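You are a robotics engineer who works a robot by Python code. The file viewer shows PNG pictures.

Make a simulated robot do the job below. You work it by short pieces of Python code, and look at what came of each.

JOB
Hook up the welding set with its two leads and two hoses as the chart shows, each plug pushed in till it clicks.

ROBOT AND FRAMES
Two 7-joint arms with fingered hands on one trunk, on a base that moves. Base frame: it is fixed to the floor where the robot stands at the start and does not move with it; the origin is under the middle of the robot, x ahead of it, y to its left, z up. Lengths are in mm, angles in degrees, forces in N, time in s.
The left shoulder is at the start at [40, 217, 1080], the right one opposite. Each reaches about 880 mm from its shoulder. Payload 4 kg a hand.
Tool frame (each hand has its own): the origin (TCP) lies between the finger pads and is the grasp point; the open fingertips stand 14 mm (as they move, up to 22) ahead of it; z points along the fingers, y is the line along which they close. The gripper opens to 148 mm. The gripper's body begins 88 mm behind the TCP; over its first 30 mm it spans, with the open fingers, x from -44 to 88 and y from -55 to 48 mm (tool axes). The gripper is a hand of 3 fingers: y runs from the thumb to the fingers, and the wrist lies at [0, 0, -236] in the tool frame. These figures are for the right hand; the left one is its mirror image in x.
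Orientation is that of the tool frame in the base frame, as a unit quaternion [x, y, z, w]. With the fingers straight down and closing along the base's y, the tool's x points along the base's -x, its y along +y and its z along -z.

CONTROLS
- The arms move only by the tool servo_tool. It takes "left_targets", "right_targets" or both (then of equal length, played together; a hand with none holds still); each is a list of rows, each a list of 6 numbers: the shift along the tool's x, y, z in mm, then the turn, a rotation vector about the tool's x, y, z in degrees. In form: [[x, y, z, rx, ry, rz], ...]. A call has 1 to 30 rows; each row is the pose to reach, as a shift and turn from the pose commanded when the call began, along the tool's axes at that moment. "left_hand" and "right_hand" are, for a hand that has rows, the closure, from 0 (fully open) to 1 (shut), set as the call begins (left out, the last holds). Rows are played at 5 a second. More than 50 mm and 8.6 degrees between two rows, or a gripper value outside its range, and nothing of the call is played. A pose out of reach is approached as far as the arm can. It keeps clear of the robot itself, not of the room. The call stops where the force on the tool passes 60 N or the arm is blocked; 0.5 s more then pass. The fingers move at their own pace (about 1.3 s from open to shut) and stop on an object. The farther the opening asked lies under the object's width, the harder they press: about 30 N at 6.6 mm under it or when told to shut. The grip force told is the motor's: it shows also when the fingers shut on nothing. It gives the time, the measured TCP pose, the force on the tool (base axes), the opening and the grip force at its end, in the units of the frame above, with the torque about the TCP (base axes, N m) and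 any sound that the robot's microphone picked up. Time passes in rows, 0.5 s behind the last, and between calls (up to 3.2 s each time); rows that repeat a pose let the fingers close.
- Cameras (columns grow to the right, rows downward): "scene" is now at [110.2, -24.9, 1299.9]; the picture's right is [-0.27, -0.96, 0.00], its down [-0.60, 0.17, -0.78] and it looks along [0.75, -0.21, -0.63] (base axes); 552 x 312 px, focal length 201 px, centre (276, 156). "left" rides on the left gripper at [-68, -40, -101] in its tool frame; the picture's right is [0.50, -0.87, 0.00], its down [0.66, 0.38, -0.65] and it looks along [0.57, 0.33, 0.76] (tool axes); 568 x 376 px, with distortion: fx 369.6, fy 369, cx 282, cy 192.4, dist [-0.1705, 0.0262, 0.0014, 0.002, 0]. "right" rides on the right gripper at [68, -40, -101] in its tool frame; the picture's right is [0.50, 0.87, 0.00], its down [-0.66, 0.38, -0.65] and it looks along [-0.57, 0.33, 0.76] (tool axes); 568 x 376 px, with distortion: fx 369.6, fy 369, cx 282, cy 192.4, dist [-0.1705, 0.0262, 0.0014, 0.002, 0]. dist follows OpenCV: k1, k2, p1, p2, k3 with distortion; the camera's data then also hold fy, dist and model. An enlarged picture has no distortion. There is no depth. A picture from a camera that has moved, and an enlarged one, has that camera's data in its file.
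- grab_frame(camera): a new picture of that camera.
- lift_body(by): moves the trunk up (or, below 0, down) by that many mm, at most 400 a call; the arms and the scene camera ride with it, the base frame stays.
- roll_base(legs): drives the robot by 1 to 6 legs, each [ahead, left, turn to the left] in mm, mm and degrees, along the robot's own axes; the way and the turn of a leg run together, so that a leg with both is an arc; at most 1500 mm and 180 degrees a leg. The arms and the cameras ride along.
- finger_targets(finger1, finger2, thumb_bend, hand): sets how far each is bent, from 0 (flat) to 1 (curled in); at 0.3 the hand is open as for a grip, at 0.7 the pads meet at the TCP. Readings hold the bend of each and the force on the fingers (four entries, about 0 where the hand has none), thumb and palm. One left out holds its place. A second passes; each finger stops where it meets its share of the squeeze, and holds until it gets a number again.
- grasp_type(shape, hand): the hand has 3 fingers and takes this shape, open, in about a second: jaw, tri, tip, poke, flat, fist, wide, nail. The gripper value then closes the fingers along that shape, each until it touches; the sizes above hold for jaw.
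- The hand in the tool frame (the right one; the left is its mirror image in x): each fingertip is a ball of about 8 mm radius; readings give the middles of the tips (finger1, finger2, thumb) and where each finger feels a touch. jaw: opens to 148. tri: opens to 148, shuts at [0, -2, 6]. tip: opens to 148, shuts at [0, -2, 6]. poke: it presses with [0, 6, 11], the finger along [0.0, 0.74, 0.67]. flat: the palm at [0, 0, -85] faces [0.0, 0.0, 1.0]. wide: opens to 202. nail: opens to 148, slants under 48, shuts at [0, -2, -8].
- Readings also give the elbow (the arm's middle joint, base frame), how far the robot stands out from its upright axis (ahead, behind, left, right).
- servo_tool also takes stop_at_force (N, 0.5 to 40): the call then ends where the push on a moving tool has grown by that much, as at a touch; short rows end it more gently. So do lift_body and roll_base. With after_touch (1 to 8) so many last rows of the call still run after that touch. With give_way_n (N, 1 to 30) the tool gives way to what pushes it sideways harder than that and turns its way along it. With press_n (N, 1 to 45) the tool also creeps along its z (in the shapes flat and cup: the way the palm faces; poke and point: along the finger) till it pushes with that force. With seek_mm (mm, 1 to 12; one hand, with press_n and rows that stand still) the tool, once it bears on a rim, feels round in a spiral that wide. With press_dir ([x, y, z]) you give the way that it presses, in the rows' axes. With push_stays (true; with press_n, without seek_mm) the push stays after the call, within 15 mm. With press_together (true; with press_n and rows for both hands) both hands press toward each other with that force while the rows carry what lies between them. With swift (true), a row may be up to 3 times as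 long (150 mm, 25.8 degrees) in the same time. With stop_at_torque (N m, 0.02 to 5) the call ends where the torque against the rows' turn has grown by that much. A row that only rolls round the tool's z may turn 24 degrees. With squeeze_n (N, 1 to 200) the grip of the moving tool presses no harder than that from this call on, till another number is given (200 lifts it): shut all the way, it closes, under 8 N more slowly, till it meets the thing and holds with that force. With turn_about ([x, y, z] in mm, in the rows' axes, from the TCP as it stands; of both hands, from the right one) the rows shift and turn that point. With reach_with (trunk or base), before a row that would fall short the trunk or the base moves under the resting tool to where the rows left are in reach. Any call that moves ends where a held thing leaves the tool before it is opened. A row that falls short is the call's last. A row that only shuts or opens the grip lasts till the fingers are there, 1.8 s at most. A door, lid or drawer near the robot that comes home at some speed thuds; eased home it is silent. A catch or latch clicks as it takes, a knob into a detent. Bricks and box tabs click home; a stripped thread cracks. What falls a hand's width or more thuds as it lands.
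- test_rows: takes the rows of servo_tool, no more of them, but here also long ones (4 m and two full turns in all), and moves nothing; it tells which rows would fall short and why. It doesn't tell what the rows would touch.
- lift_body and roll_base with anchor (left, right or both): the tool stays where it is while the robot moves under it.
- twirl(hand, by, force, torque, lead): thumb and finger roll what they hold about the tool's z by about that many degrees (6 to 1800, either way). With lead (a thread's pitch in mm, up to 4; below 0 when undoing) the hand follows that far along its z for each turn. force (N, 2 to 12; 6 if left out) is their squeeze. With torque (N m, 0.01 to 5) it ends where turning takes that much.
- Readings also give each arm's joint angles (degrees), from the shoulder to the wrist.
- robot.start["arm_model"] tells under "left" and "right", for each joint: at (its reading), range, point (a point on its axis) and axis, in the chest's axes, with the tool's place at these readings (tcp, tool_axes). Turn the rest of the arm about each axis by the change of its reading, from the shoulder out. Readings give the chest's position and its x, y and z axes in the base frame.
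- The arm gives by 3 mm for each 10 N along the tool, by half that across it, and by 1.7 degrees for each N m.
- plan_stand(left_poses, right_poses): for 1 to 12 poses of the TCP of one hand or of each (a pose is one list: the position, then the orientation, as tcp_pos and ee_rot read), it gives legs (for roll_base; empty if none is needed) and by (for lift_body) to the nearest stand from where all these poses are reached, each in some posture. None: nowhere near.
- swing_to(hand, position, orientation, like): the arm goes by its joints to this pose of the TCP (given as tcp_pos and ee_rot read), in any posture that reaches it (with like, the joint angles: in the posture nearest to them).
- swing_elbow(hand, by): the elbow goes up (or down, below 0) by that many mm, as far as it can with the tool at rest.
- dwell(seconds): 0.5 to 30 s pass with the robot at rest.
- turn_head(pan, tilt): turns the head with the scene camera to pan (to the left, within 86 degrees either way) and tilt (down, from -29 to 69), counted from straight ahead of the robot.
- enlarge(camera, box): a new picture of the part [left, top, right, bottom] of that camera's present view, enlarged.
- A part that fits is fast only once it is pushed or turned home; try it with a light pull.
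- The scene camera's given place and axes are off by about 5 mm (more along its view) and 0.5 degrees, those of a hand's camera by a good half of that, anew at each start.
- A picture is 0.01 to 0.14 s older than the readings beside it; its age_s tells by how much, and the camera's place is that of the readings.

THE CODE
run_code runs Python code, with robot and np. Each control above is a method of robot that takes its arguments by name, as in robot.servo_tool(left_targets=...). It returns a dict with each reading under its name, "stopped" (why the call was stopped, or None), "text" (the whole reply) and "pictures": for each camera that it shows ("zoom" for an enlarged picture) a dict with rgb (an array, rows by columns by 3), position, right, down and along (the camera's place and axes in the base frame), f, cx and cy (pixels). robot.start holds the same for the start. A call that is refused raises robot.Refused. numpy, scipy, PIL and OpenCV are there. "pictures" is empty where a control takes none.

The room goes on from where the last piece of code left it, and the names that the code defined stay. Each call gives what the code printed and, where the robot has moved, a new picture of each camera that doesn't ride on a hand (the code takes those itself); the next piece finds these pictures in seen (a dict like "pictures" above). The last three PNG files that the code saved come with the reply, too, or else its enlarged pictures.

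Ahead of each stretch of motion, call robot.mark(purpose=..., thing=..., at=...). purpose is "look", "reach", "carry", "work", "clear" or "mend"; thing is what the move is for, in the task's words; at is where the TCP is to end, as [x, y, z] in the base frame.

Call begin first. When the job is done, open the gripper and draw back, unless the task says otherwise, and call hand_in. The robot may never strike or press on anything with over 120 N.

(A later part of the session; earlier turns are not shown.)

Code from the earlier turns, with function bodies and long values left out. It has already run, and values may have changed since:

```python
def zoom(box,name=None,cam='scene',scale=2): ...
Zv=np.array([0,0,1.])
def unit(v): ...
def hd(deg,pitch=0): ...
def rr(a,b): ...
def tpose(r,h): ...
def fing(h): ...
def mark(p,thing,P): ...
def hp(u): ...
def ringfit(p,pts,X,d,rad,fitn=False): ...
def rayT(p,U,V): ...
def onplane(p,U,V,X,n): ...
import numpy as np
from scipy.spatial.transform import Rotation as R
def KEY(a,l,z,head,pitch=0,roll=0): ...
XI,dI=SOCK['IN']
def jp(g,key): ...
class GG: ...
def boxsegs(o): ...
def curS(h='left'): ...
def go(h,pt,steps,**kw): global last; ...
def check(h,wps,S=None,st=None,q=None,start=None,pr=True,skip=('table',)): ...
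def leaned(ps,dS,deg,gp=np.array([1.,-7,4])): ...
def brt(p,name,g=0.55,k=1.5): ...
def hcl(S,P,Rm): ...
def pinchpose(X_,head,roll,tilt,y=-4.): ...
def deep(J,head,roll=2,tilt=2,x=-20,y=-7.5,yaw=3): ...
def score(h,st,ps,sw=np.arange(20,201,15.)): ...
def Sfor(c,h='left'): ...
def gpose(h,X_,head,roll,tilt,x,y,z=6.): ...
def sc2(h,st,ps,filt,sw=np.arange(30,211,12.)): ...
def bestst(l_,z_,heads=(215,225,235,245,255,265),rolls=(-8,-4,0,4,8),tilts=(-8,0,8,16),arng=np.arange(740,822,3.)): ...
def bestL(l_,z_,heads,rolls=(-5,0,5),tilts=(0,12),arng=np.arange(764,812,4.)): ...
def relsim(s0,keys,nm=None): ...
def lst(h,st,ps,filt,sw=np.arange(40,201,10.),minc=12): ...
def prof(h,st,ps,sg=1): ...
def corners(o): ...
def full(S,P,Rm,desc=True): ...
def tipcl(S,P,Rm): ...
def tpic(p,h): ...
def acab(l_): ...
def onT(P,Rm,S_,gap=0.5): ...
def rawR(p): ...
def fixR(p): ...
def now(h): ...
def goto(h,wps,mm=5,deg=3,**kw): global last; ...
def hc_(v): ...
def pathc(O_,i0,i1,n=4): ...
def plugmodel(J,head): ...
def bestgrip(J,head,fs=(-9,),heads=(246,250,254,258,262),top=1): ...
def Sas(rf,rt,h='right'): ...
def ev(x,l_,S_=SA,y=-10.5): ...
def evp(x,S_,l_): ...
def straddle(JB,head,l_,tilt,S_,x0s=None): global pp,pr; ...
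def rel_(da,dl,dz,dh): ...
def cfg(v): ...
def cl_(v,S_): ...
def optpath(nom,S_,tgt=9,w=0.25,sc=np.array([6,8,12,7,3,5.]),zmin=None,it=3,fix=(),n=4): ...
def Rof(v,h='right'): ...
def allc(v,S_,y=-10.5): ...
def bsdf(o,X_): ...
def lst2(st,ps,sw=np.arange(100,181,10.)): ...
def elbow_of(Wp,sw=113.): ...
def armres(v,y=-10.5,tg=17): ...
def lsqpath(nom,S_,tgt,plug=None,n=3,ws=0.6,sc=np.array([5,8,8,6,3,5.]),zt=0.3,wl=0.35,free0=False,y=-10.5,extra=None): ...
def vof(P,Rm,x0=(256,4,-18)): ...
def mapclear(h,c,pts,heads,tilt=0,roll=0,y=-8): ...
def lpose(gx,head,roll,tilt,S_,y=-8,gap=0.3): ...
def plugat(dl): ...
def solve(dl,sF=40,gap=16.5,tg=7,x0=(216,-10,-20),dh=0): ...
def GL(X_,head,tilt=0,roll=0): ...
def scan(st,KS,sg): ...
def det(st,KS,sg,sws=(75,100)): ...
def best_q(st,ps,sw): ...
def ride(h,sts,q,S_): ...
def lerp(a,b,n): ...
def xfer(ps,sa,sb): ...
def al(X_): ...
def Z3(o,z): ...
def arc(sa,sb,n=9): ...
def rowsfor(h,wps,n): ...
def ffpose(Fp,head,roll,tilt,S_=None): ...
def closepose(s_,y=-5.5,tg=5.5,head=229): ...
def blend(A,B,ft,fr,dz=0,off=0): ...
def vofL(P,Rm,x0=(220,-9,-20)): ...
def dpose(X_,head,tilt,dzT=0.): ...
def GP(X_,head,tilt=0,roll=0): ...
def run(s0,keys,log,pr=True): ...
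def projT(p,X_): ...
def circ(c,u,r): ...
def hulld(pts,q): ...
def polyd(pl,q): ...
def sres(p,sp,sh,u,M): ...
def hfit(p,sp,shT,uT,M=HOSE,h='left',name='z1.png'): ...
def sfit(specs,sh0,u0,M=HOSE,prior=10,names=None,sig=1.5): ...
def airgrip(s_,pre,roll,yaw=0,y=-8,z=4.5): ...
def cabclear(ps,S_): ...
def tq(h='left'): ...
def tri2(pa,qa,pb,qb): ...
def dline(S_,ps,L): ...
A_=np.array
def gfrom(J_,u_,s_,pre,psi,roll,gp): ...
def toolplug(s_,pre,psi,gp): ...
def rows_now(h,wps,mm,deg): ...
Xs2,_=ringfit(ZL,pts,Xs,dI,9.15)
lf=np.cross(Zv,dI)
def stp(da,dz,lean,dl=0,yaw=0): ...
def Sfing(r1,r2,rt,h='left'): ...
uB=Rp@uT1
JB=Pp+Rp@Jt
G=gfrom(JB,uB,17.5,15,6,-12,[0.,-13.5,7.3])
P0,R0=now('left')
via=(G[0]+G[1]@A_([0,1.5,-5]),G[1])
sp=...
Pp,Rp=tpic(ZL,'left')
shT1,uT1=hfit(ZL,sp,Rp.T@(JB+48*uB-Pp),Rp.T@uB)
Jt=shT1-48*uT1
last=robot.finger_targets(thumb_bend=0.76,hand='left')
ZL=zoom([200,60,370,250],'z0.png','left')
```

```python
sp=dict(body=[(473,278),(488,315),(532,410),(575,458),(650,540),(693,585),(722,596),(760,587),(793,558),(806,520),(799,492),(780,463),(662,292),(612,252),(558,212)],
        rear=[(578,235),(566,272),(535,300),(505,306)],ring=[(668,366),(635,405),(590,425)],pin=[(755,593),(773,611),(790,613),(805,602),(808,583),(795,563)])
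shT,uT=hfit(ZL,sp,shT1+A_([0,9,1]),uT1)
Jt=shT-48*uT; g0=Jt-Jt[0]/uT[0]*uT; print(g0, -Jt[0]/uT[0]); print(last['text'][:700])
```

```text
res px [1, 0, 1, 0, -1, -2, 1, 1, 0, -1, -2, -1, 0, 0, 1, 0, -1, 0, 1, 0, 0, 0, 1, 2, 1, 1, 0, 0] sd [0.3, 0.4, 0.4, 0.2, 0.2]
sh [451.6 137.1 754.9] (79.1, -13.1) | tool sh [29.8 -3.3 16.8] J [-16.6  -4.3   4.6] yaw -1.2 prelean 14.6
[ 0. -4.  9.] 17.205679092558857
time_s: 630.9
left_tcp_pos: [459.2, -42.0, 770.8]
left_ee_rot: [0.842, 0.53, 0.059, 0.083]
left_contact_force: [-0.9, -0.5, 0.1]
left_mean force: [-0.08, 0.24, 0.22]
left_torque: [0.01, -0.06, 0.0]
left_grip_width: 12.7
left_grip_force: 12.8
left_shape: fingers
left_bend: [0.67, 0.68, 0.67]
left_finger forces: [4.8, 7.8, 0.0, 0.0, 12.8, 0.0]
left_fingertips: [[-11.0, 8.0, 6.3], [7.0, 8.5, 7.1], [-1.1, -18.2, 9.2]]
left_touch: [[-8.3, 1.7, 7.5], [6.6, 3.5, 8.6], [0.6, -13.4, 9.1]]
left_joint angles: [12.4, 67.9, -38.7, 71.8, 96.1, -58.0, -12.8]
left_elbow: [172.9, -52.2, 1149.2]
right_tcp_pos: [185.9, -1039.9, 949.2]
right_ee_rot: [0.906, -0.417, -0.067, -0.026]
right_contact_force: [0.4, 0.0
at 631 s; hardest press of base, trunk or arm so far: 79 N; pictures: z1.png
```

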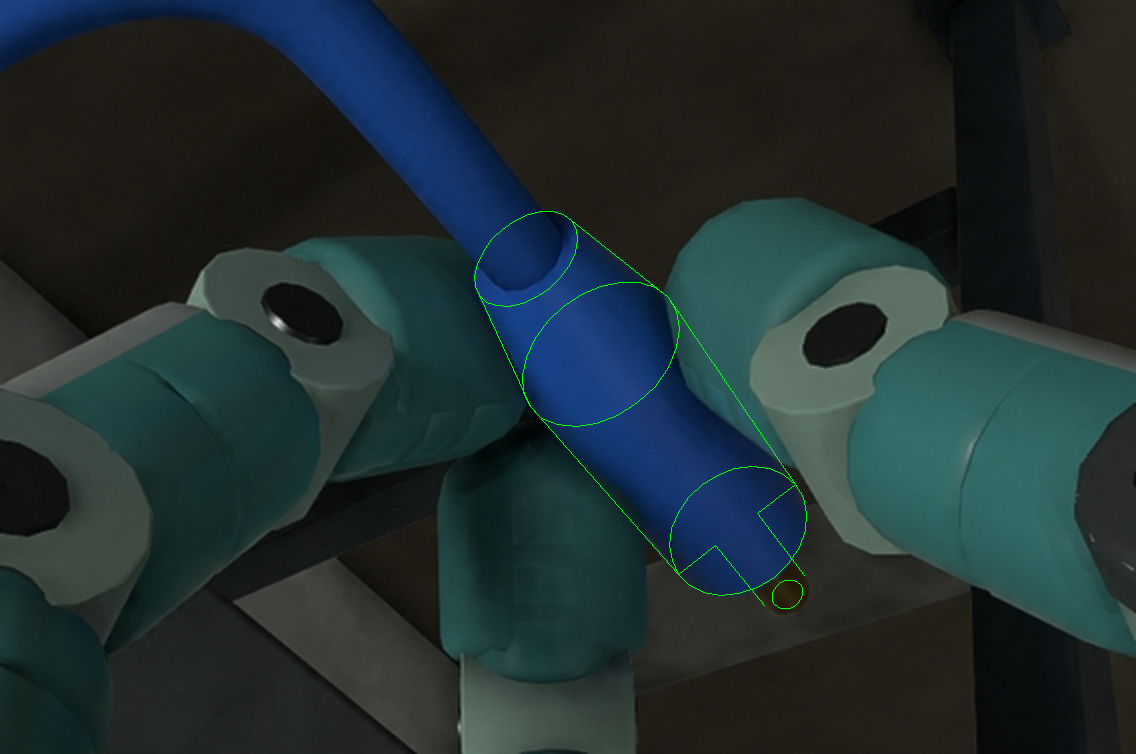

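```python
P0,R0=now('left')
G=gfrom(JB*0+(Pp+Rp@(shT1-48*uT1)),Rp@uT1,17.5,16.5,6,-12,[0.,-13.0,5.9]); print(R0.T@(G[0]-P0),rr(R0,G[1]))
last=robot.finger_targets(thumb_bend=0.56,hand='left'); fing('left')
goto('left',[G],mm=2,deg=2,hold=2)
ZL=zoom([200,60,370,250],'z0.png','left')
```

```text
[-0.4 -0.7  1.3] 1.5138009709194622
left tips [[-10.1, 5.5, 6.0], [5.8, 3.7, 5.2], [-0.2, -34.7, 6.4]] bend [0.68, 0.7, 0.56] ff [0.0, 0.0, 0.0, 0.0, 0.0, 0.0] w 27.3 gf 0.0
left stop None t 633.6 P [446.3 107.2 768.6] F [-0.5  0.2  0.5] T [ 0. -0.  0.] q [ 12.  68. -39.  73.  94. -57. -11.] sw 101 elbow [ 180.    9. 1148.] 
  >> left_mean force: [0.19, -0.34, -0.06]
  >> right_mean force: [-0.08, 0.04, -0.32]
  >> left joints allow a turn about the tool's z of: [160.0, -180.0]
  >> hardest press of base, trunk or arm so far: 79 N
  >> stops so far: 2
left tips [[-10.1, 5.5, 6.0], [6.6, 4.5, 5.8], [-0.7, -33.9, 5.6]] bend [0.68, 0.7, 0.56] ff [0.1, 0.0, 0.0, 0.0, 0.0, 0.0] w 26.1 gf 0.1
at 634 s; hardest press of base, trunk or arm so far: 79 N; pictures: scene, z0.png
```

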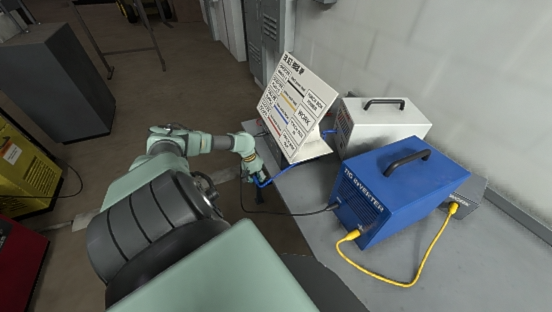

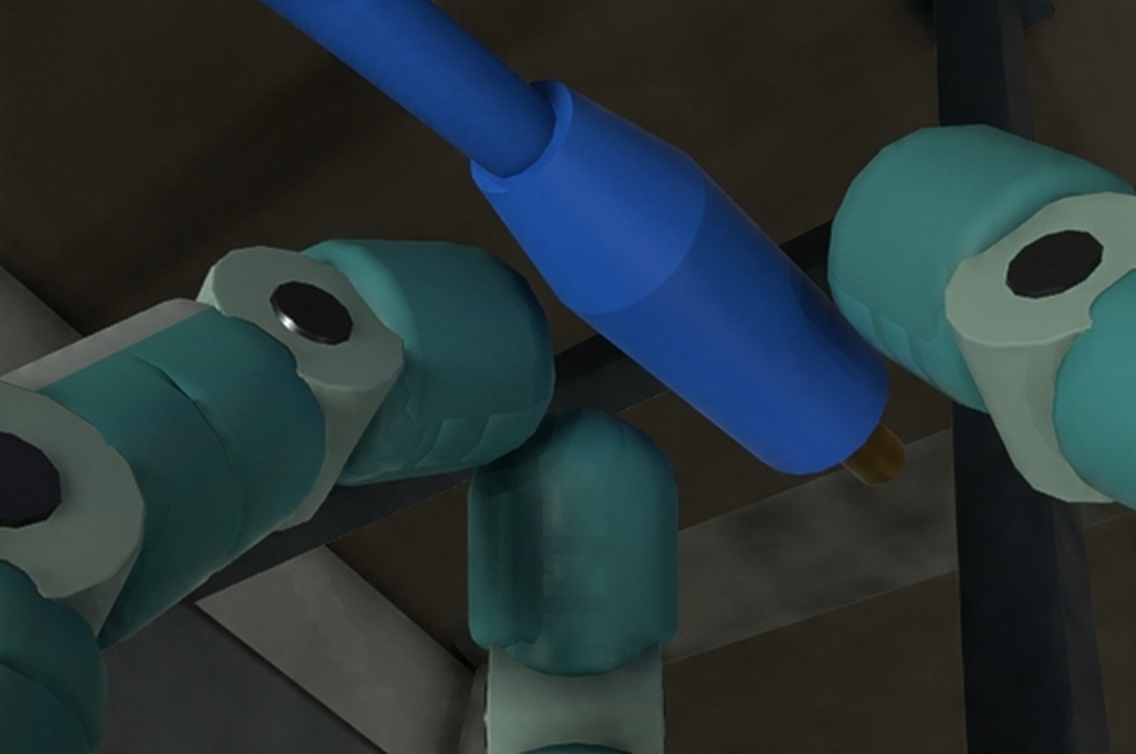

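```python
sp=dict(body=[(470,168),(515,236),(561,302),(660,382),(768,465),(798,474),(835,466),(872,432),(888,390),(880,358),(785,257),(692,158),(628,120),(558,82)],
        rear=[(573,105),(563,145),(530,180),(497,194)],ring=[(706,195),(693,245),(655,293),(600,314)],pin=[(842,465),(866,483),(884,484),(901,470),(904,448),(881,424)])
Pp,Rp=tpic(ZL,'left')
shT1,uT1=hfit(ZL,sp,shT1+A_([-8,0,-1]),uT1)
Jt=shT1-48*uT1; print(Jt-Jt[0]/uT1[0]*uT1, -Jt[0]/uT1[0])
uB=Rp@uT1; JB=Pp+Rp@Jt; P0,R0=now('left')
G=gfrom(JB,uB,17.5,16.5,6,-12,[0.,-13.0,5.9]); print(R0.T@(G[0]-P0),np.degrees(R.from_matrix(R0.T@G[1]).as_rotvec()))
```

```text
res px [1, -1, 0, 0, -2, -1, 1, 0, 0, -2, -2, 0, 1, 0, 1, -1, 0, 0, 0, 0, 0, 0, 1, 0, 0, 0, 2, 1] sd [0.2, 0.3, 0.4, 0.2, 0.2]
sh [435.4 126.9 752.2] (88.4, -17.4) | tool sh [ 17.4 -17.7  15.8] J [-27.7 -10.6   1. ] yaw 8.9 prelean 17.9
[  0.  -15.   10.1] 29.46463889048678
[-10.4  -0.2   0.5] [-0.1 -1.5 -2.9]
at 634 s; hardest press of base, trunk or arm so far: 79 N; pictures: z1.png
```

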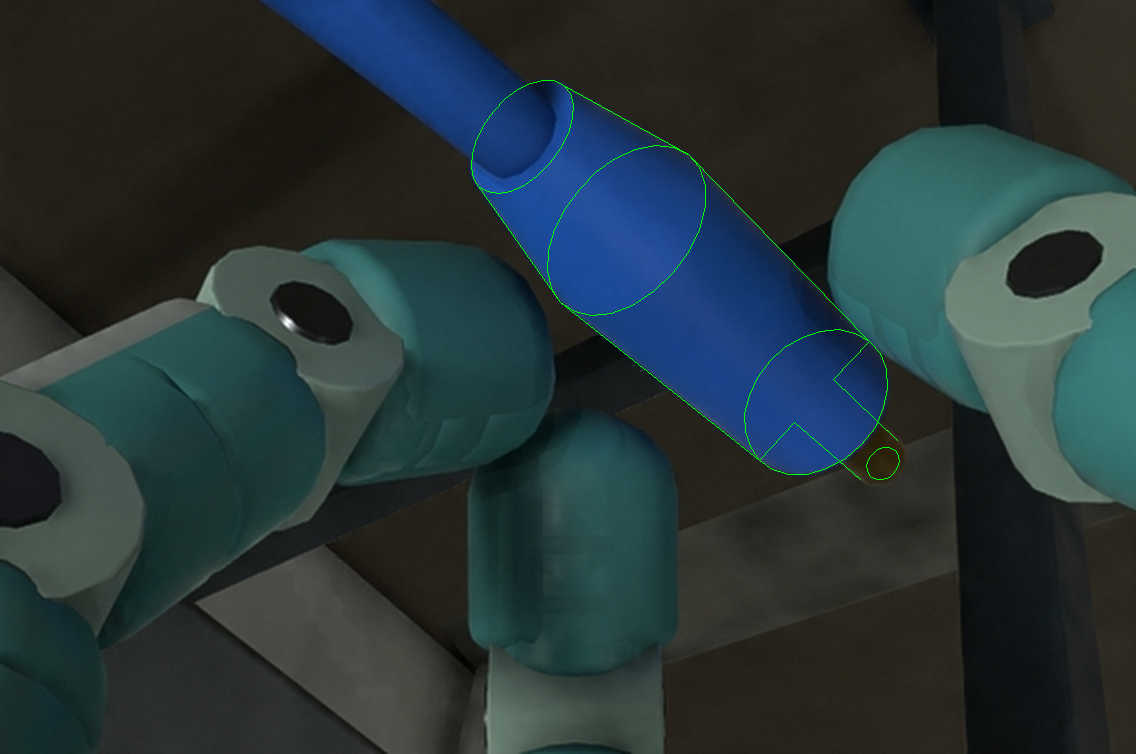

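```python
G=gfrom(JB,uB,17.5,16.5,6,-12,[0.,-13.6,5.9])
goto('left',[G],mm=3.6,deg=2,hold=2)
ZL=zoom([200,60,370,250],'z0.png','left')
```

```text
left stop None t 634.7 P [445.8  97.5 767.9] F [-0.9  0.  -0.2] T [-0. -0.  0.] q [ 11.  68. -40.  75.  94. -57.  -7.] sw 102 elbow [ 178.    7. 1148.] 
  >> left_mean force: [-0.07, 0.14, -0.26]
  >> right_mean force: [0.29, 0.06, 0.09]
  >> left joints allow a turn about the tool's z of: [160.0, -180.0]
  >> hardest press of base, trunk or arm so far: 79 N
  >> stops so far: 2
left tips [[-10.1, 5.5, 6.0], [6.6, 4.5, 5.8], [-0.7, -33.9, 5.6]] bend [0.68, 0.7, 0.56] ff [0.1, 0.0, 0.0, 0.1, 0.0, 0.1] w 26.1 gf 0.0
at 635 s; hardest press of base, trunk or arm so far: 79 N; pictures: scene, z0.png
```

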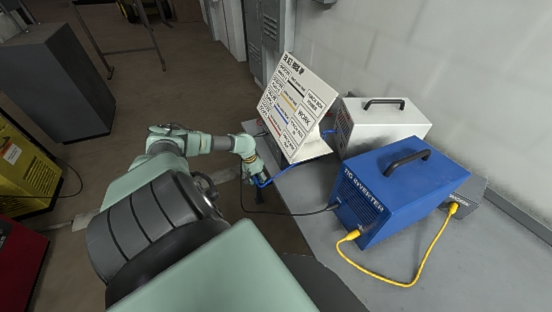

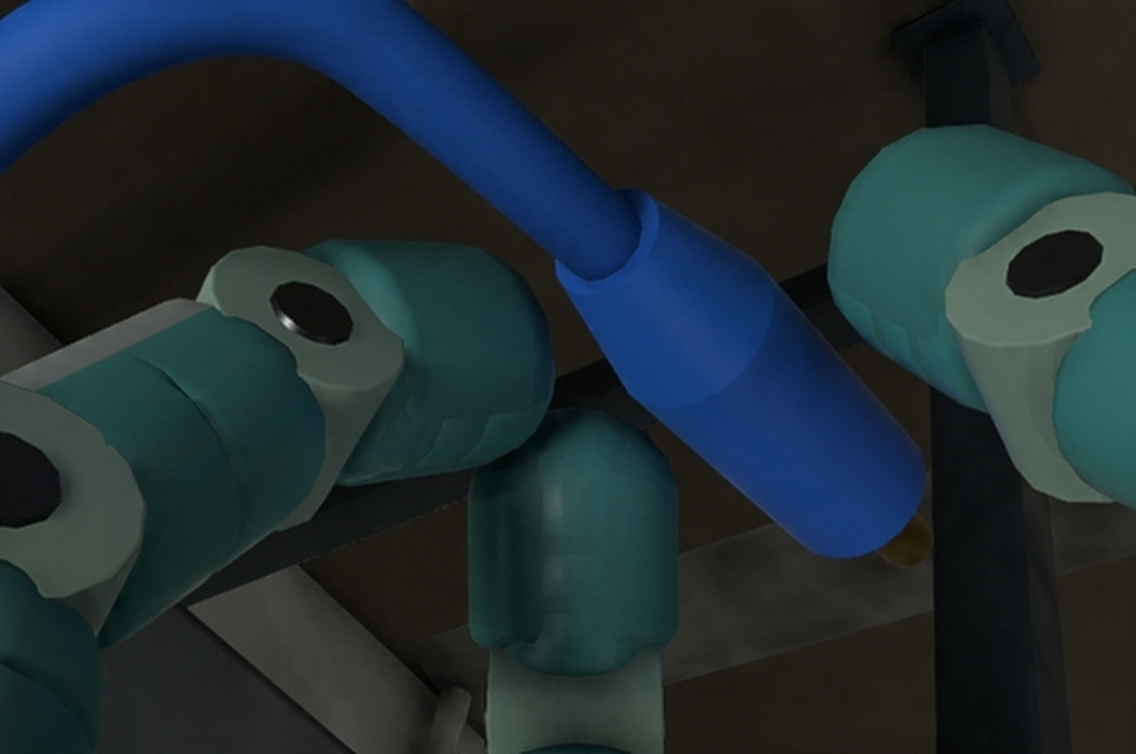

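```python
sp=dict(body=[(554,266),(591,332),(630,396),(718,473),(808,550),(838,558),(876,549),(910,516),(925,478),(917,448),(840,355),(760,264),(703,226),(647,191)],
        rear=[(658,211),(647,249),(613,283),(578,294)],ring=[(774,297),(758,349),(718,393),(665,408)],pin=[(875,550),(892,564),(910,567),(928,555),(932,534),(917,513)])
Pp,Rp=tpic(ZL,'left')
shT1,uT1=hfit(ZL,sp,Rp.T@(JB+48*uB-Pp),Rp.T@uB)
Jt=shT1-48*uT1; gg=Jt-Jt[0]/uT1[0]*uT1; print(gg, -Jt[0]/uT1[0])
if 5.2<gg[2]<6.8 and 16.3<-Jt[0]/uT1[0]<19:
    last=robot.finger_targets(thumb_bend=0.8,hand='left'); fing('left'); print(last.get('left_touch'))
    ZL=zoom([200,60,370,250],'z0.png','left')
```

```text
res px [0, -1, 1, 0, 0, 0, 0, -2, 0, -2, 0, -1, 0, 1, 1, 0, 0, 0, 0, 2, 1, 1, 2, 1, 1, 0, 2, 0] sd [0.2, 0.4, 0.4, 0.2, 0.2]
sh [434.2 125.8 752.4] (88.4, -17.3) | tool sh [ 28.8 -16.9  14.6] J [-16.9 -12.    0.6] yaw 6.1 prelean 16.9
[  0.  -13.8   5.8] 17.75195700318246
left tips [[-10.7, 7.9, 6.5], [6.3, 9.5, 5.7], [-0.3, -17.6, 7.3]] bend [0.67, 0.69, 0.66] ff [5.4, 7.8, 0.0, 0.0, 13.8, 0.0] w 12.1 gf 13.2
[[-8.8, 1.8, 5.7], [5.9, 3.1, 6.6], [0.1, -12.5, 6.7]]
at 636 s; hardest press of base, trunk or arm so far: 79 N; pictures: scene, z1.png, z0.png
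```

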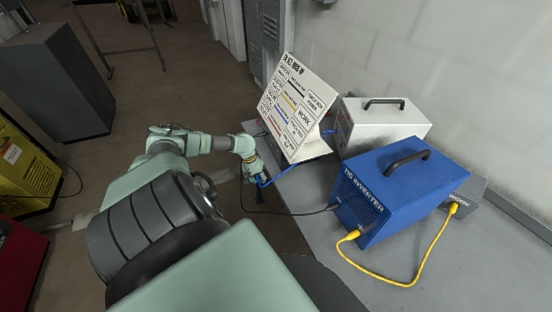

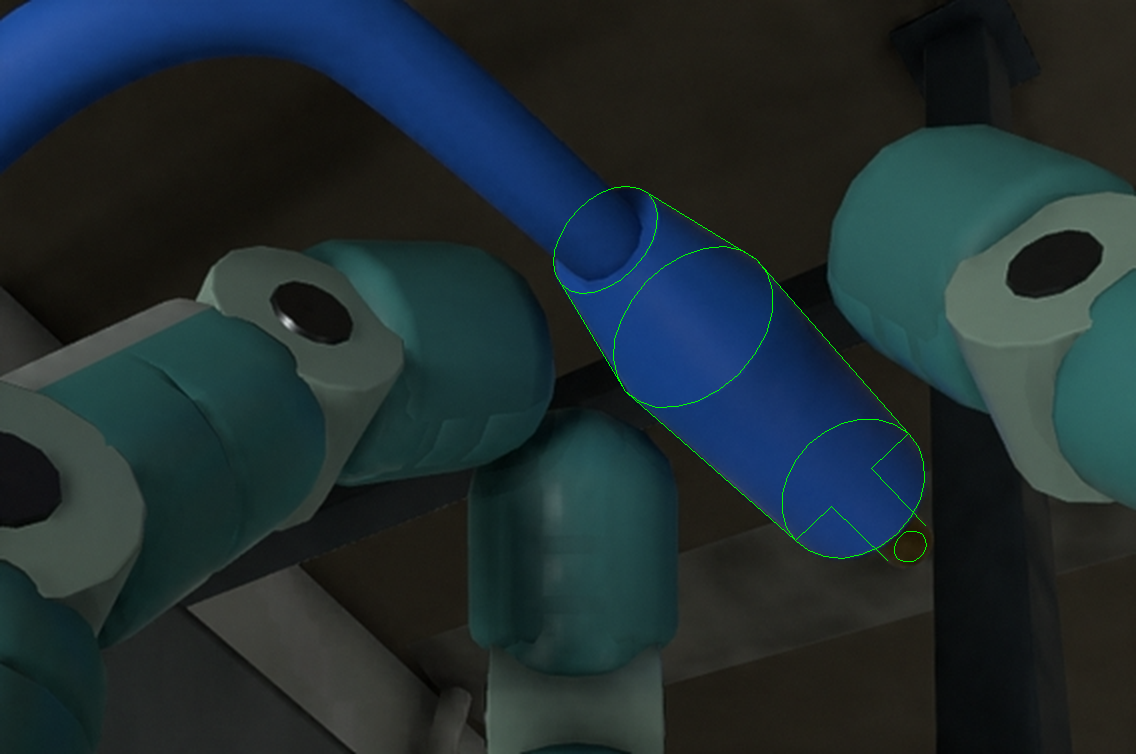

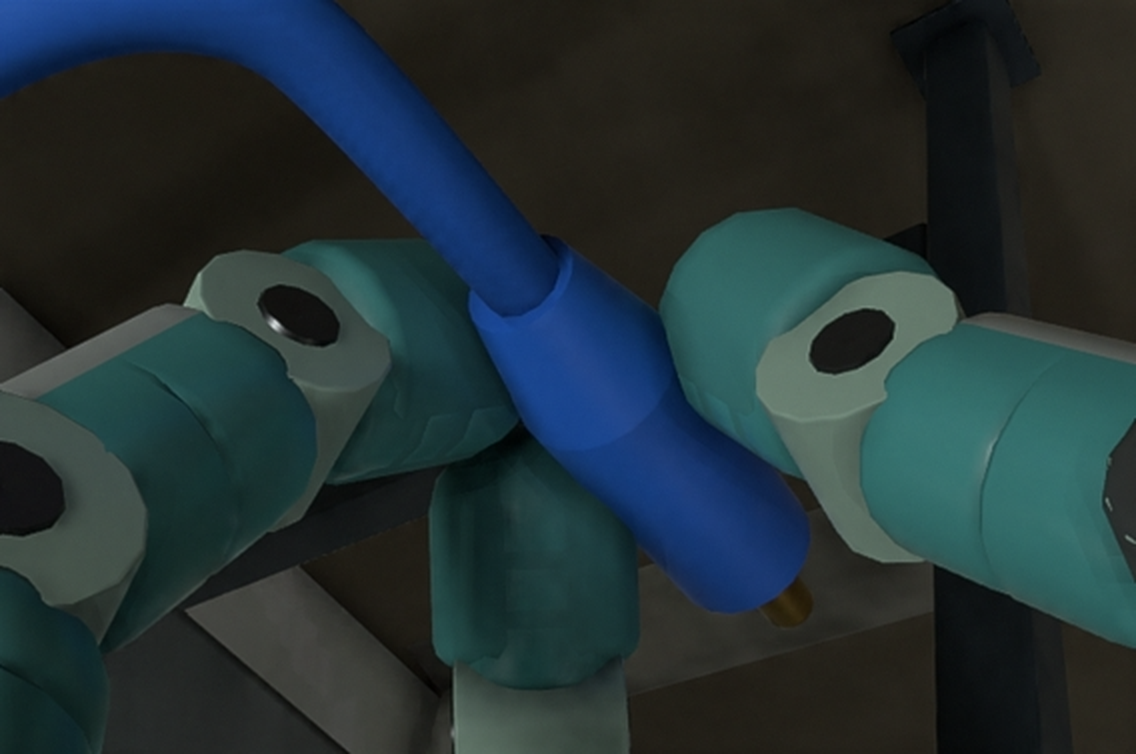

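```python
sp=dict(body=[(468,305),(485,343),(530,432),(575,482),(650,558),(693,602),(722,613),(760,604),(795,574),(809,536),(801,506),(782,477),(657,313),(607,274),(553,237)],
        rear=[(573,260),(561,298),(531,326),(500,333)],ring=[(664,392),(632,430),(585,449)],pin=[(759,609),(776,625),(793,627),(808,616),(812,596),(798,576)])
shT,uT=hfit(ZL,sp,shT1+A_([0,10,1]),uT1)
Jt=shT-48*uT; g0=Jt-Jt[0]/uT[0]*uT; print(g0, -Jt[0]/uT[0])
gB=GG('left',shT,uT); SP=curS('left'); SP[[4,11,18],3]+=2
k1=jp(gB,KEY(450,84,832,68,-6,-7)); o=check('left',[k1],S=SP,skip=())
if o['arm'][0]>15 and o['hand'][0]>5:
    mark('carry','blue hose plug to TORCH BOX IN',A_([505,115,860.]))
    goto('left',[k1],mm=12,deg=6,squeeze_n=28); print(last.get('left_touch')); tq()
```

```text
res px [2, 0, 0, 1, -1, 0, 1, 0, 0, 0, -1, 1, -1, 1, 0, 0, -1, 0, 0, 0, 0, 1, 0, 1, 0, 1, 1, 1] sd [0.3, 0.4, 0.4, 0.2, 0.2]
sh [447.6 126.5 754.5] (82.4, -14.3) | tool sh [30.5 -3.  15. ] J [-15.8  -3.3   2.5] yaw -0.4 prelean 15.1
[ 0.  -3.2  6.8] 16.356211274038056
check {'err': 0.3, 'arm': (111.6, 'board', 12, 0), 'hand': (19.4, 'table', 9, 1), 'marg': 55} [ 15.  75. -41.  89.  86. -65.  -4.] sw 101
left stop None t 637.7 P [460.2  98.6 835.7] F [-0.9  0.  -0.4] T [ 0.   0.1 -0. ] q [ 15.  75. -41.  89.  86. -66.  -4.] sw 101 elbow [ 173.   21. 1190.] 
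  >> left_touch: [[-9.7, 0.3, 4.6], [5.4, 1.9, 7.1], [-0.2, -14.4, 6.7]]
  >> left joints allow a turn about the tool's z of: [160.0, -170.0]
  >> hardest press of base, trunk or arm so far: 79 N
  >> stops so far: 2
left tips [[-11.5, 6.1, 5.5], [6.1, 6.9, 5.7], [0.1, -19.5, 8.2]] bend [0.68, 0.69, 0.66] ff [6.0, 10.7, 0.0, 0.1, 16.6, 0.0] w 11.9 gf 17.1
[[-9.7, 0.3, 4.6], [5.4, 1.9, 7.1], [-0.2, -14.4, 6.7]]
F [-0.9  0.  -0.4] M about grip: roll 54 nose-up 7 yaw -16
at 638 s; hardest press of base, trunk or arm so far: 79 N; pictures: scene, z1.png
```

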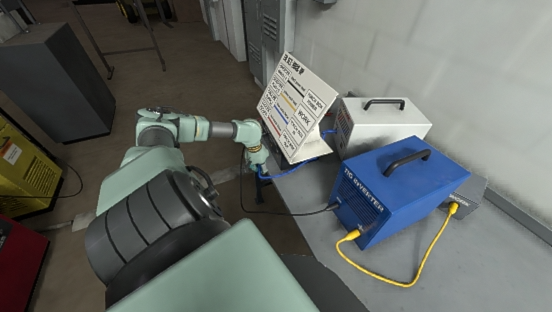

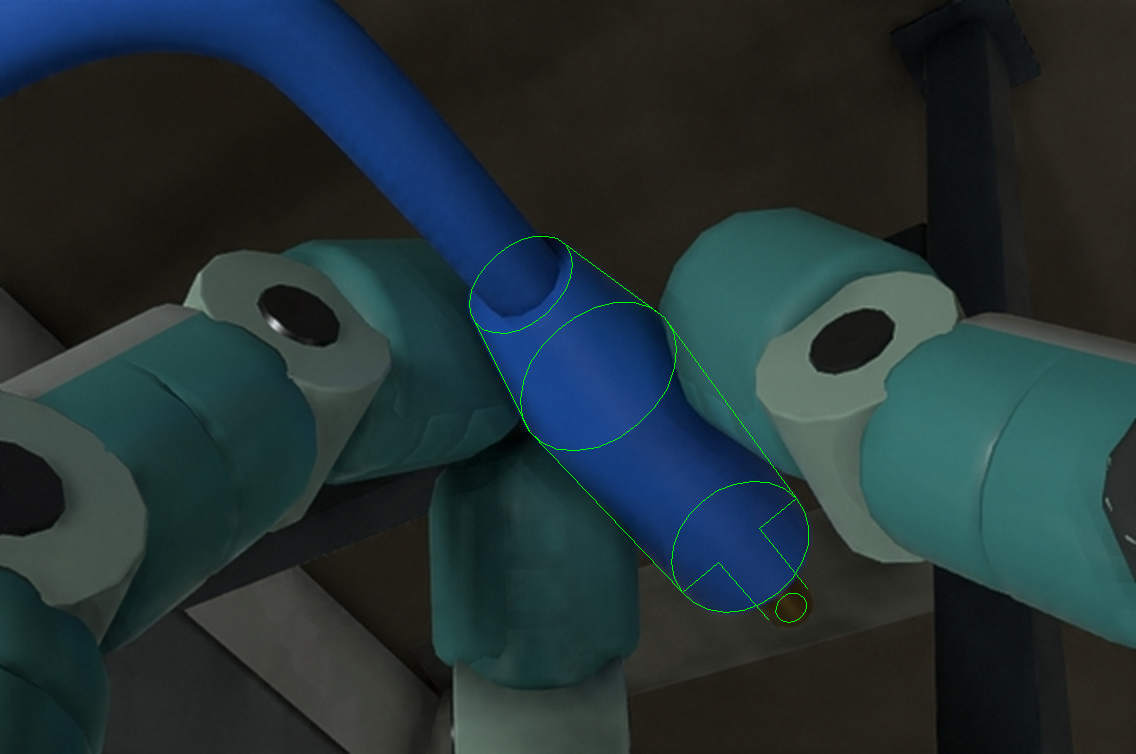

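```python
Jt=Jt+A_([0,-1.5,0.5]); uT=unit(R.from_rotvec([0,np.radians(1),np.radians(-2.5)]).apply(uT)); shT=Jt+48*uT; g0=Jt-Jt[0]/uT[0]*uT; gB=GG('left',shT,uT)
uN=hd(-2.7,6); Jn=Xs2+A_([0,0.8,-0.3])-5.5*dI-64*uN
wps=[jp(gB,KEY(464,104,850,30,3,0)),jp(gB,KEY(*Jn,-2.7,6,0))]
o=check('left',wps,S=SP,skip=())
if o['arm'][0]>15 and o['hand'][0]>4:
    goto('left',wps,mm=12,deg=6.5,hold=2); print(last.get('left_touch')); tq()
    ZL=zoom([235,95,400,260],'z0.png','left'); brt(ZL,'z0.png')
```

```text
check {'err': 0.2, 'arm': (122.4, 'board', 12, 0), 'hand': (27.3, 'torch', 11, 13), 'marg': 53} [ 15.  76. -37.  81. 102. -57. -98.] sw 100
left stop None t 641.3 P [492.2 112.1 860.5] F [-0.3 -1.2 -0.3] T [-0.   0.   0.1] q [ 15.  76. -37.  81. 103. -56. -99.] sw 100 elbow [ 172.   24. 1195.] 
  >> left_mean force: [0.51, -0.4, -0.52]
  >> left_touch: [[-8.8, 4.4, 3.8], [8.0, 2.2, 6.2], [1.0, -11.9, 7.1]]
  >> right_mean force: [-0.02, 0.12, 0.28]
  >> left joints allow a turn about the tool's z of: [70.0, -270.0]
  >> hardest press of base, trunk or arm so far: 79 N
  >> stops so far: 2
left tips [[-9.2, 10.2, 5.2], [9.1, 7.9, 6.0], [0.1, -16.9, 6.9]] bend [0.68, 0.68, 0.66] ff [7.2, 9.9, 0.0, 0.0, 16.9, 0.0] w 13.0 gf 16.9
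[[-8.8, 4.4, 3.8], [8.0, 2.2, 6.2], [1.0, -11.9, 7.1]]
F [ 0.6 -0.2 -0.5] M about grip: roll 7 nose-up -12 yaw 63
at 641 s; hardest press of base, trunk or arm so far: 79 N; pictures: scene, z0.png
```

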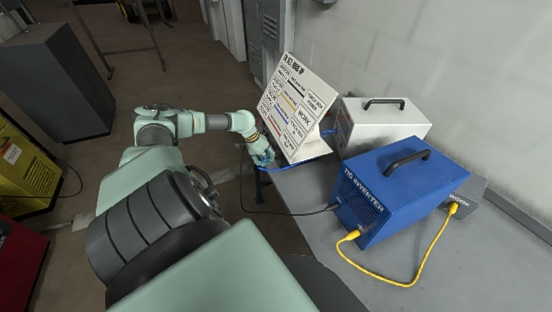

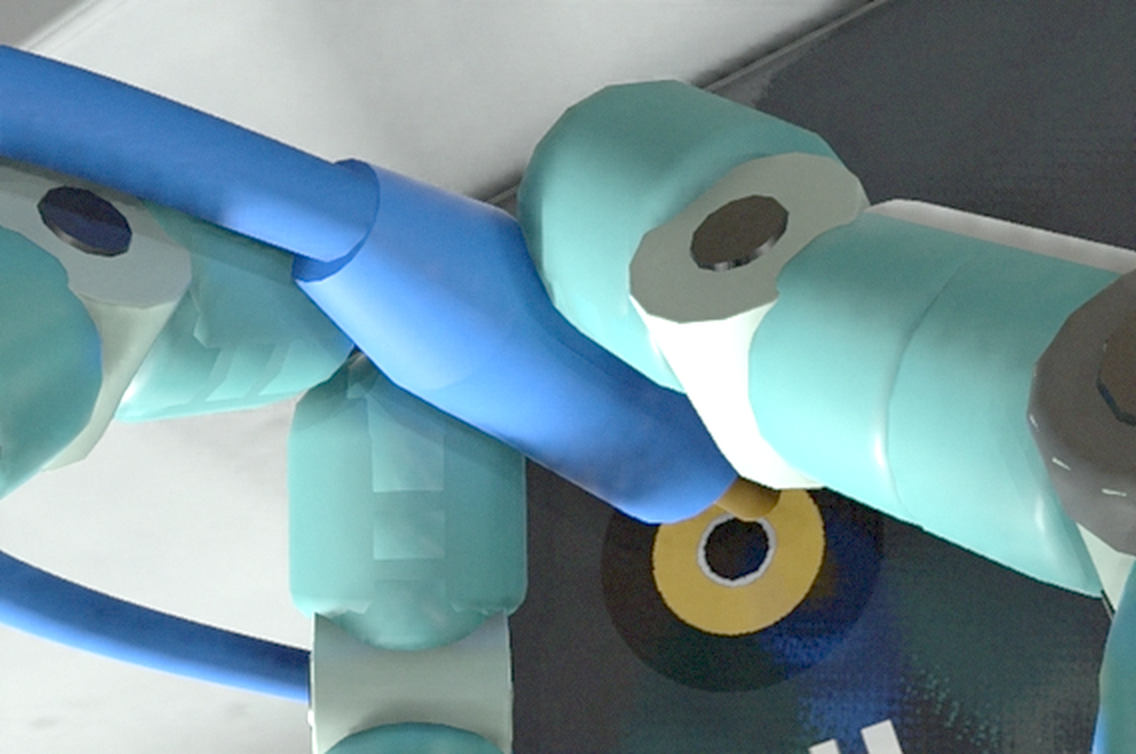

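```python
sp=dict(body=[(292,268),(300,286),(345,335),(392,383),(460,423),(540,468),(630,517),(655,523),(690,518),(722,497),(737,476),(505,214),(435,189),(362,161)],
        rear=[(378,185),(374,228),(345,265),(310,281)],ring=[(420,391),(455,386)],pin=[(717,503),(740,518),(760,520),(776,508),(780,492)])
u0=unit(R.from_rotvec([0,0,np.radians(-9)]).apply(uT))
shT2,uT2=hfit(ZL,sp,g0+32*u0,u0)
Jt2=shT2-48*uT2; print(Jt2-Jt2[0]/uT2[0]*uT2, -Jt2[0]/uT2[0])
pts=[(652,560),(659,596),(686,625),(722,635),(765,624),(803,590),(823,548),(821,514),(808,491),(662,525)]
Xs3,_=ringfit(ZL,pts,Xs2,dI,9.15)
Pp,Rp=tpic(ZL,'left'); tip=Pp+Rp@(shT2+16*uT2); u=Rp@uT2; print('tip',tip,'tip-X',tip-Xs3,hp(u))
ZP=zoom([310,185,365,230],'z2.png','left'); brt(ZP,'z2.png')
```

```text
res px [-7, -1, 1, 1, 2, 2, 1, -1, 0, 1, 0, -1, -2, 1, -2, -1, 0, 0, -1, 1, 1, 2, 3, 1, 2] sd [0.6, 0.2, 0.3, 0.2, 0.3]
sh [528.4 116.5 858.2] (6.6, 2.3) | tool sh [30.8 -9.1 15.2] J [-13.9   0.7   0.7] yaw 12.3 prelean 17.6
[ 0.  -2.4  5.2] 14.913071602535922
ring [547.7 113.5 861.4] (357.3, 0.0) rms 0.23
tip [544.3 118.4 858.9] tip-X [-3.4  4.9 -2.5] (6.6, 2.3)
at 642 s; hardest press of base, trunk or arm so far: 79 N; pictures: z1.png, z2.png
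```

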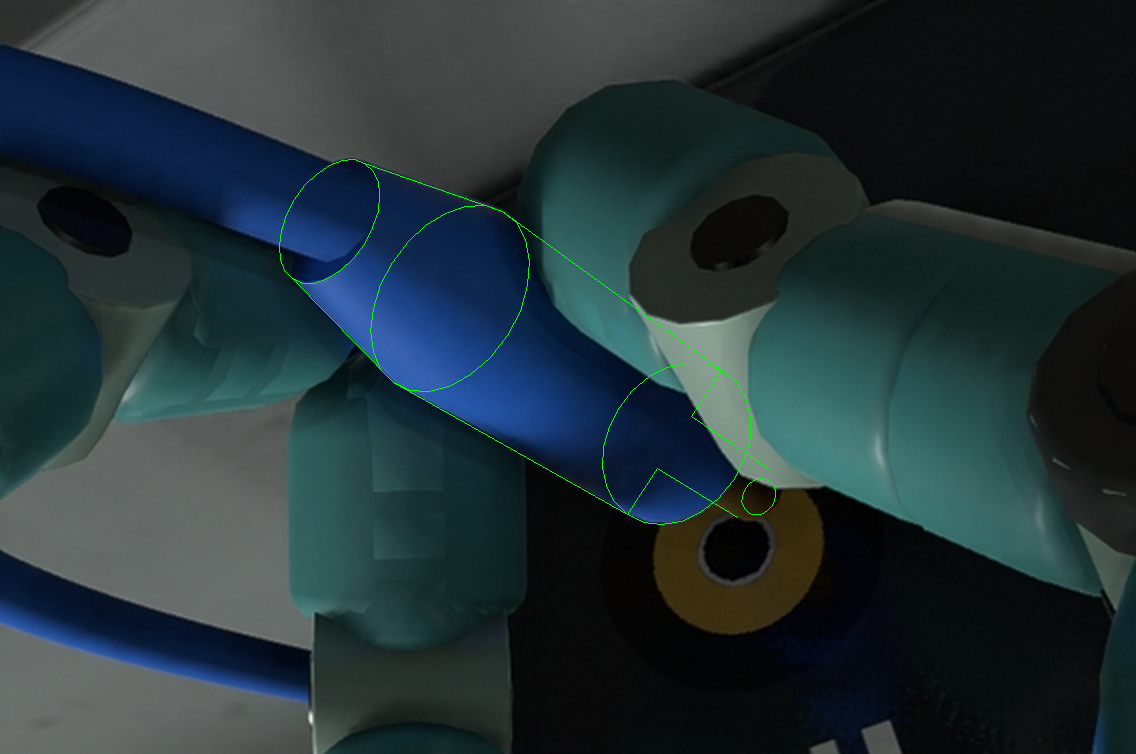

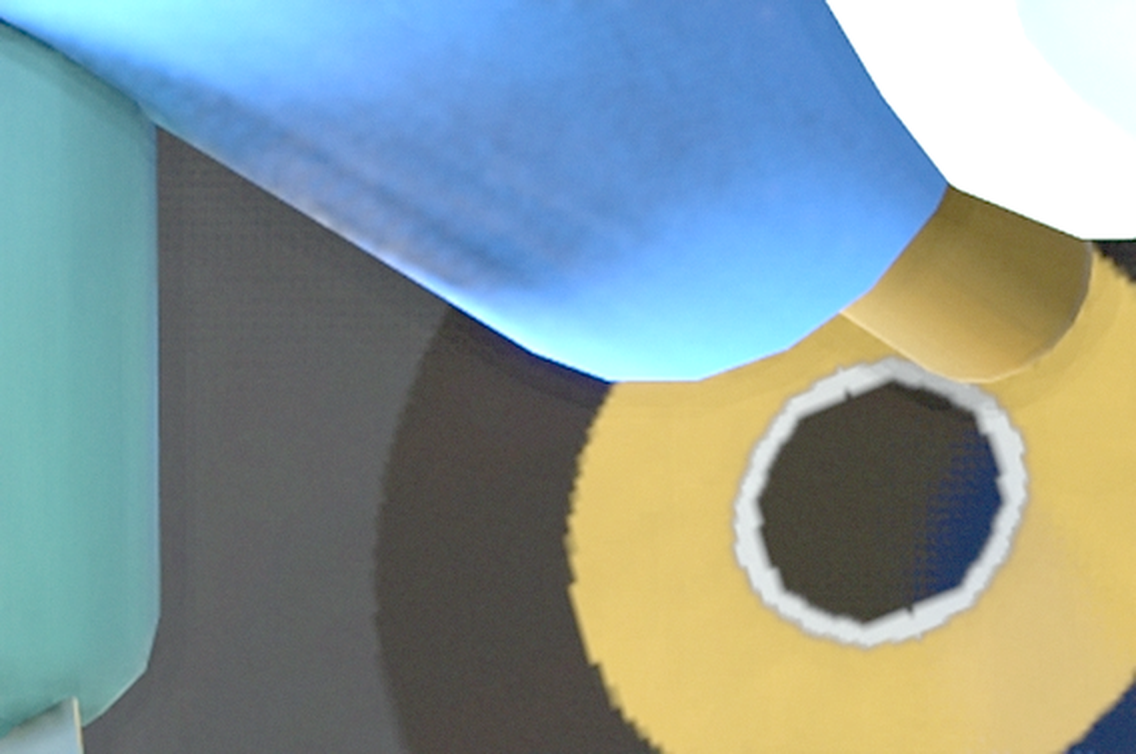

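```python
shT,uT=shT2,uT2; Jt=shT-48*uT; g0=Jt-Jt[0]/uT[0]*uT; tipT=shT+16*uT
t=tip-Xs3+A_([-0.6,0.1,0.3]); tr_=-t-dI*3.2-lf*0.8; rv=Zv*(-10.3)-lf*1.5
steps=[(tr_*k,rv*k) for k in (0.33,0.66,1,1,1)]
go('left',tipT,steps); print(last.get('left_touch')); tq()
ZL=zoom([235,95,400,260],'z0.png','left'); brt(ZL,'z0.png')
```

```text
left stop None t 642.9 P [494.1 115.3 860.8] F [ 2.4  0.3 -0.5] T [-0.  -0.   0.1] q [  15.   74.  -34.   76.  111.  -60. -117.] sw 98 elbow [ 175.   25. 1191.] 
  >> left_mean force: [0.92, -0.37, -0.1]
  >> left_touch: [[-8.4, 2.3, 4.9], [7.6, 0.5, 7.1], [0.7, -14.4, 6.6]]
  >> right_mean force: [0.21, -0.05, -0.13]
  >> left joints allow a turn about the tool's z of: [60.0, -290.0]
  >> hardest press of base, trunk or arm so far: 79 N
  >> stops so far: 2
left tips [[-9.0, 7.1, 6.0], [9.0, 5.8, 7.0], [-0.5, -18.8, 8.4]] bend [0.68, 0.69, 0.66] ff [7.2, 10.4, 0.0, 0.0, 17.5, 0.1] w 12.9 gf 17.7
[[-8.4, 2.3, 4.9], [7.6, 0.5, 7.1], [0.7, -14.4, 6.6]]
F [ 1.  -0.1 -0.1] M about grip: roll -13 nose-up 25 yaw 113
at 643 s; hardest press of base, trunk or arm so far: 79 N; pictures: scene, z0.png
```

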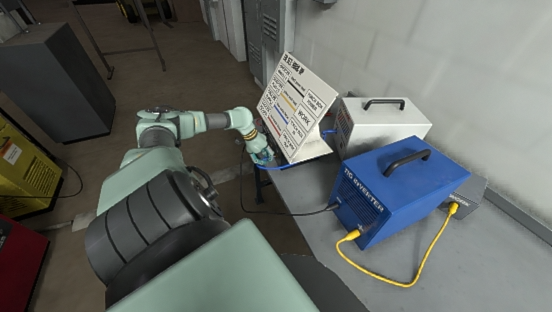

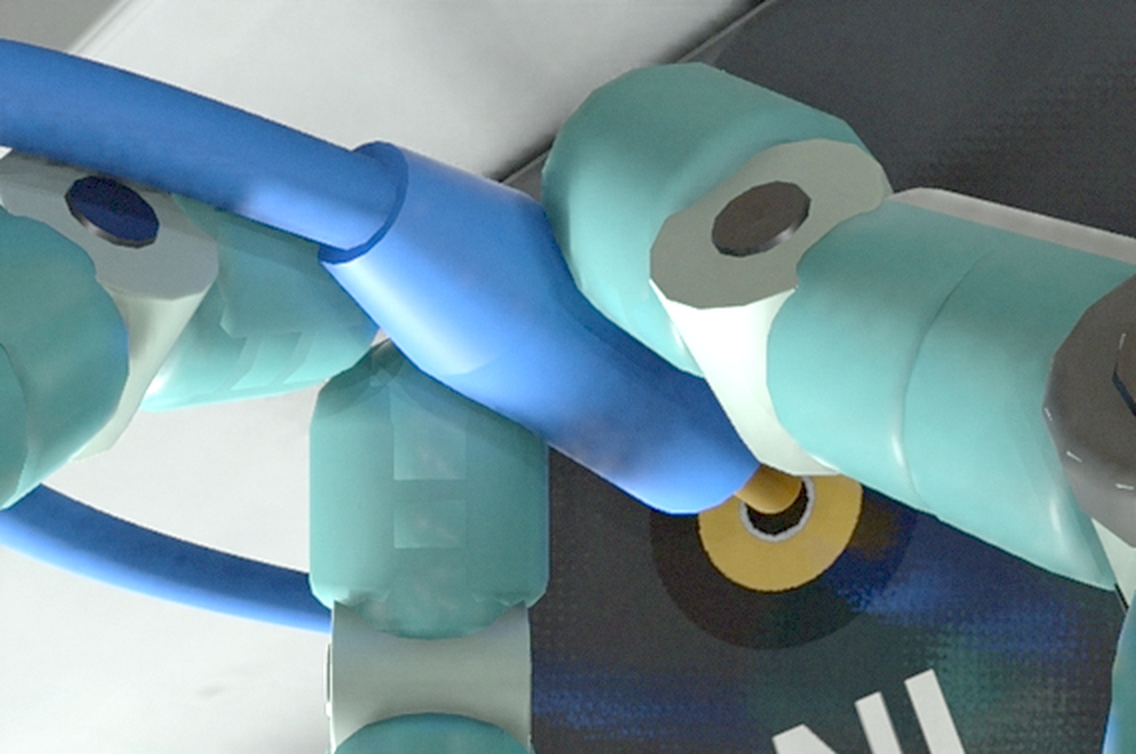

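```python
sp=dict(body=[(323,266),(370,320),(418,368),(485,407),(560,453),(650,507),(680,513),(712,508),(742,487),(758,467),(527,196),(460,170),(392,144)],
        rear=[(407,165),(403,205),(374,246),(336,263)],ring=[(446,376),(480,370)],pin=[(735,496),(760,511),(780,512),(796,500),(801,481)])
shT2,uT2=hfit(ZL,sp,shT+A_([0,-2,1]),uT)
Jt2=shT2-48*uT2; print(Jt2-Jt2[0]/uT2[0]*uT2, -Jt2[0]/uT2[0])
pts=[(698,520),(705,553),(732,581),(768,591),(808,580),(843,548),(861,508),(862,485)]
Xs4,_=ringfit(ZL,pts,Xs3,dI,9.15)
Pp,Rp=tpic(ZL,'left'); tip=Pp+Rp@(shT2+16*uT2); u=Rp@uT2; print('tip',tip,'tip-X',tip-Xs4,hp(u))
o_,d_=rayT(ZL,777,490); print('ray',d_)
for gap in (0,2,3,4,6): print(gap, (onplane(ZL,777,490,Xs4-gap*dI,dI)-Xs4).round(1), 'model tip px', projT(ZL,tip) if gap==0 else '')
```

```text
res px [0, 2, 0, -1, 0, 1, -2, 0, 0, 0, -1, 0, 0, 0, -1, 0, 1, 0, 0, 1, 1, 2, 0, 2] sd [0.5, 0.3, 0.3, 0.2, 0.2]
sh [529.3 116.3 860.3] (356.0, 4.1) | tool sh [ 30.8 -11.2  15.3] J [-14.   -1.7   1.1] yaw 12.0 prelean 17.3
[ 0.  -4.7  5.5] 15.025150870950334
ring [545.8 114.3 862.2] (357.3, 0.0) rms 0.07
tip [545.2 115.2 861.4] tip-X [-0.7  0.9 -0.8] (356.0, 4.1)
ray [ 0.8 -0.4 -0.4]
0 [ 0.   0.4 -1.1] model tip px [[751.4 502.7]]
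2 [-1.9  1.3 -0.1] model tip px 
3 [-2.9  1.8  0.4] model tip px 
4 [-3.9  2.2  0.9] model tip px 
6 [-5.9  3.1  1.9] model tip px
at 643 s; hardest press of base, trunk or arm so far: 79 N; pictures: z1.png
```

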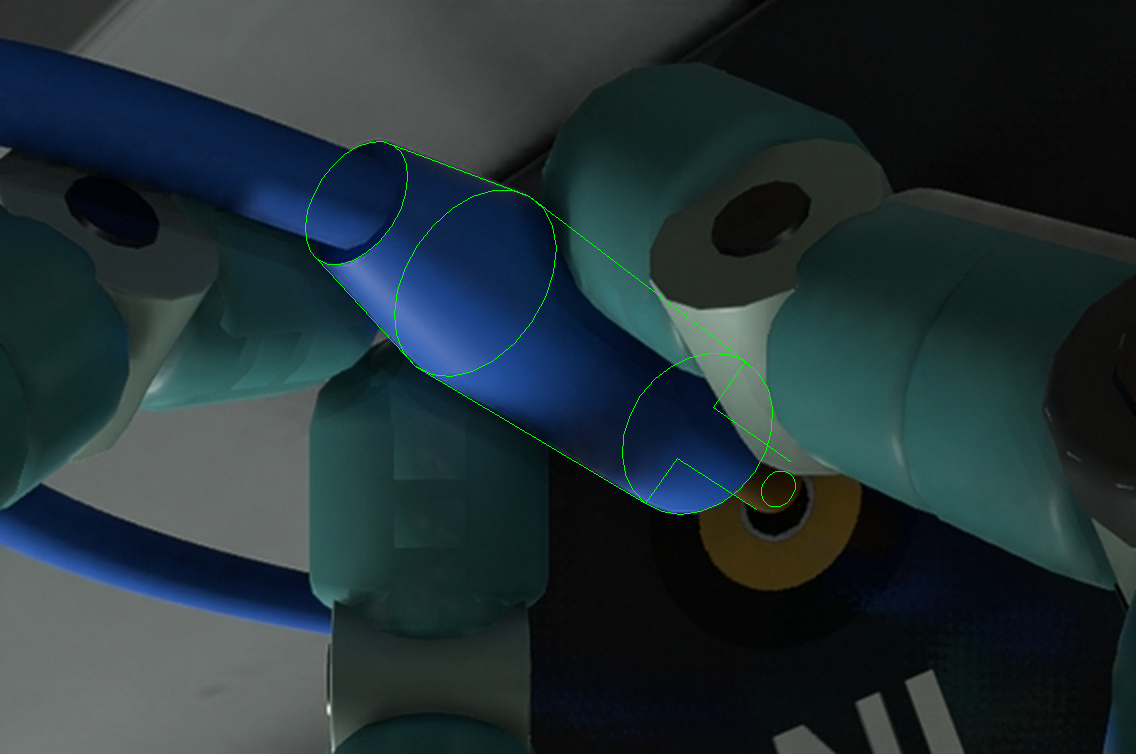

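```python
shT,uT=shT2,uT2; Jt=shT-48*uT; g0=Jt-Jt[0]/uT[0]*uT; tipT=shT+16*uT
mark('work','blue hose plug into TORCH BOX IN',now('left')[0]+dI*19)
Pa=now('left')[0]
steps=[stp(0.5,-0.3,0,-1.6),stp(1.5,-0.3,0,-1.7),stp(3,-0.3,0,-1.7),stp(4.5,-0.3,0,-1.7),stp(6.2,-0.2,0,-1.7),stp(8,0,0,-1.7),stp(9.5,0.2,0,-1.7)]
go('left',tipT,steps,stop_at_force=6); tq()
Fa=al(last['left_contact_force'])@dI
if last['stopped'] is None and Fa>-4:
    steps=[stp(k,min(1.3,0.15*k),min(1.0,0.1*k)) for k in (2,4,6,8,10,12,13.5,15,16.5,18)]
    go('left',g0,steps,stop_at_force=21); tq(); print(last.get('left_touch')); print([l for l in last['text'].split('\n') if 'sound' in l or 'heard' in l or 'snap' in l or 'click' in l])
    print('advance',(tpose(last,'left')[0]-Pa)@dI)
ZL=zoom([235,95,400,260],'z0.png','left'); brt(ZL,'z0.png')
```

```text
left stop None t 644.9 P [500.7 114.1 863.3] F [-0.4  0.7 -0.3] T [ 0.  -0.   0.2] q [  17.   74.  -35.   76.  110.  -62. -115.] sw 96 elbow [ 181.   23. 1184.] 
  >> left_touch: [[-9.3, 5.7, 6.1], [7.1, 3.7, 8.5], [1.1, -11.0, 6.8]]
  >> left joints allow a turn about the tool's z of: [60.0, -290.0]
  >> hardest press of base, trunk or arm so far: 79 N
  >> stops so far: 2
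left tips [[-9.8, 11.0, 9.1], [8.7, 9.0, 8.0], [0.6, -16.2, 7.3]] bend [0.66, 0.67, 0.67] ff [6.3, 5.2, 0.1, 0.0, 13.2, 0.0] w 13.9 gf 12.1
F [-0.4  0.7 -0.3] M about grip: roll 38 nose-up 23 yaw 154
left stop None t 647.6 P [510.7 114.9 863.8] F [-13.5   3.6   1.1] T [0.  0.1 0.1] q [  19.   72.  -35.   74.  108.  -63. -114.] sw 93 elbow [ 189.   21. 1175.] 
  >> left_touch: [[-12.3, 4.9, 5.2], [4.5, 3.8, 7.7], [0.9, -12.0, 6.8]]
  >> left joints allow a turn about the tool's z of: [60.0, -290.0]
  >> hardest press of base, trunk or arm so far: 79 N
  >> stops so far: 2
left tips [[-12.7, 9.4, 7.0], [6.2, 9.1, 7.6], [-0.1, -16.5, 7.1]] bend [0.65, 0.68, 0.66] ff [5.3, 7.1, 0.0, 0.0, 15.1, 0.0] w 14.7 gf 13.4
F [-13.5   3.6   1.1] M about grip: roll 15 nose-up 1 yaw 83
[[-12.3, 4.9, 5.2], [4.5, 3.8, 7.7], [0.9, -12.0, 6.8]]
[]
advance 17.48111057493317
at 648 s; hardest press of base, trunk or arm so far: 79 N; pictures: scene, z0.png
```

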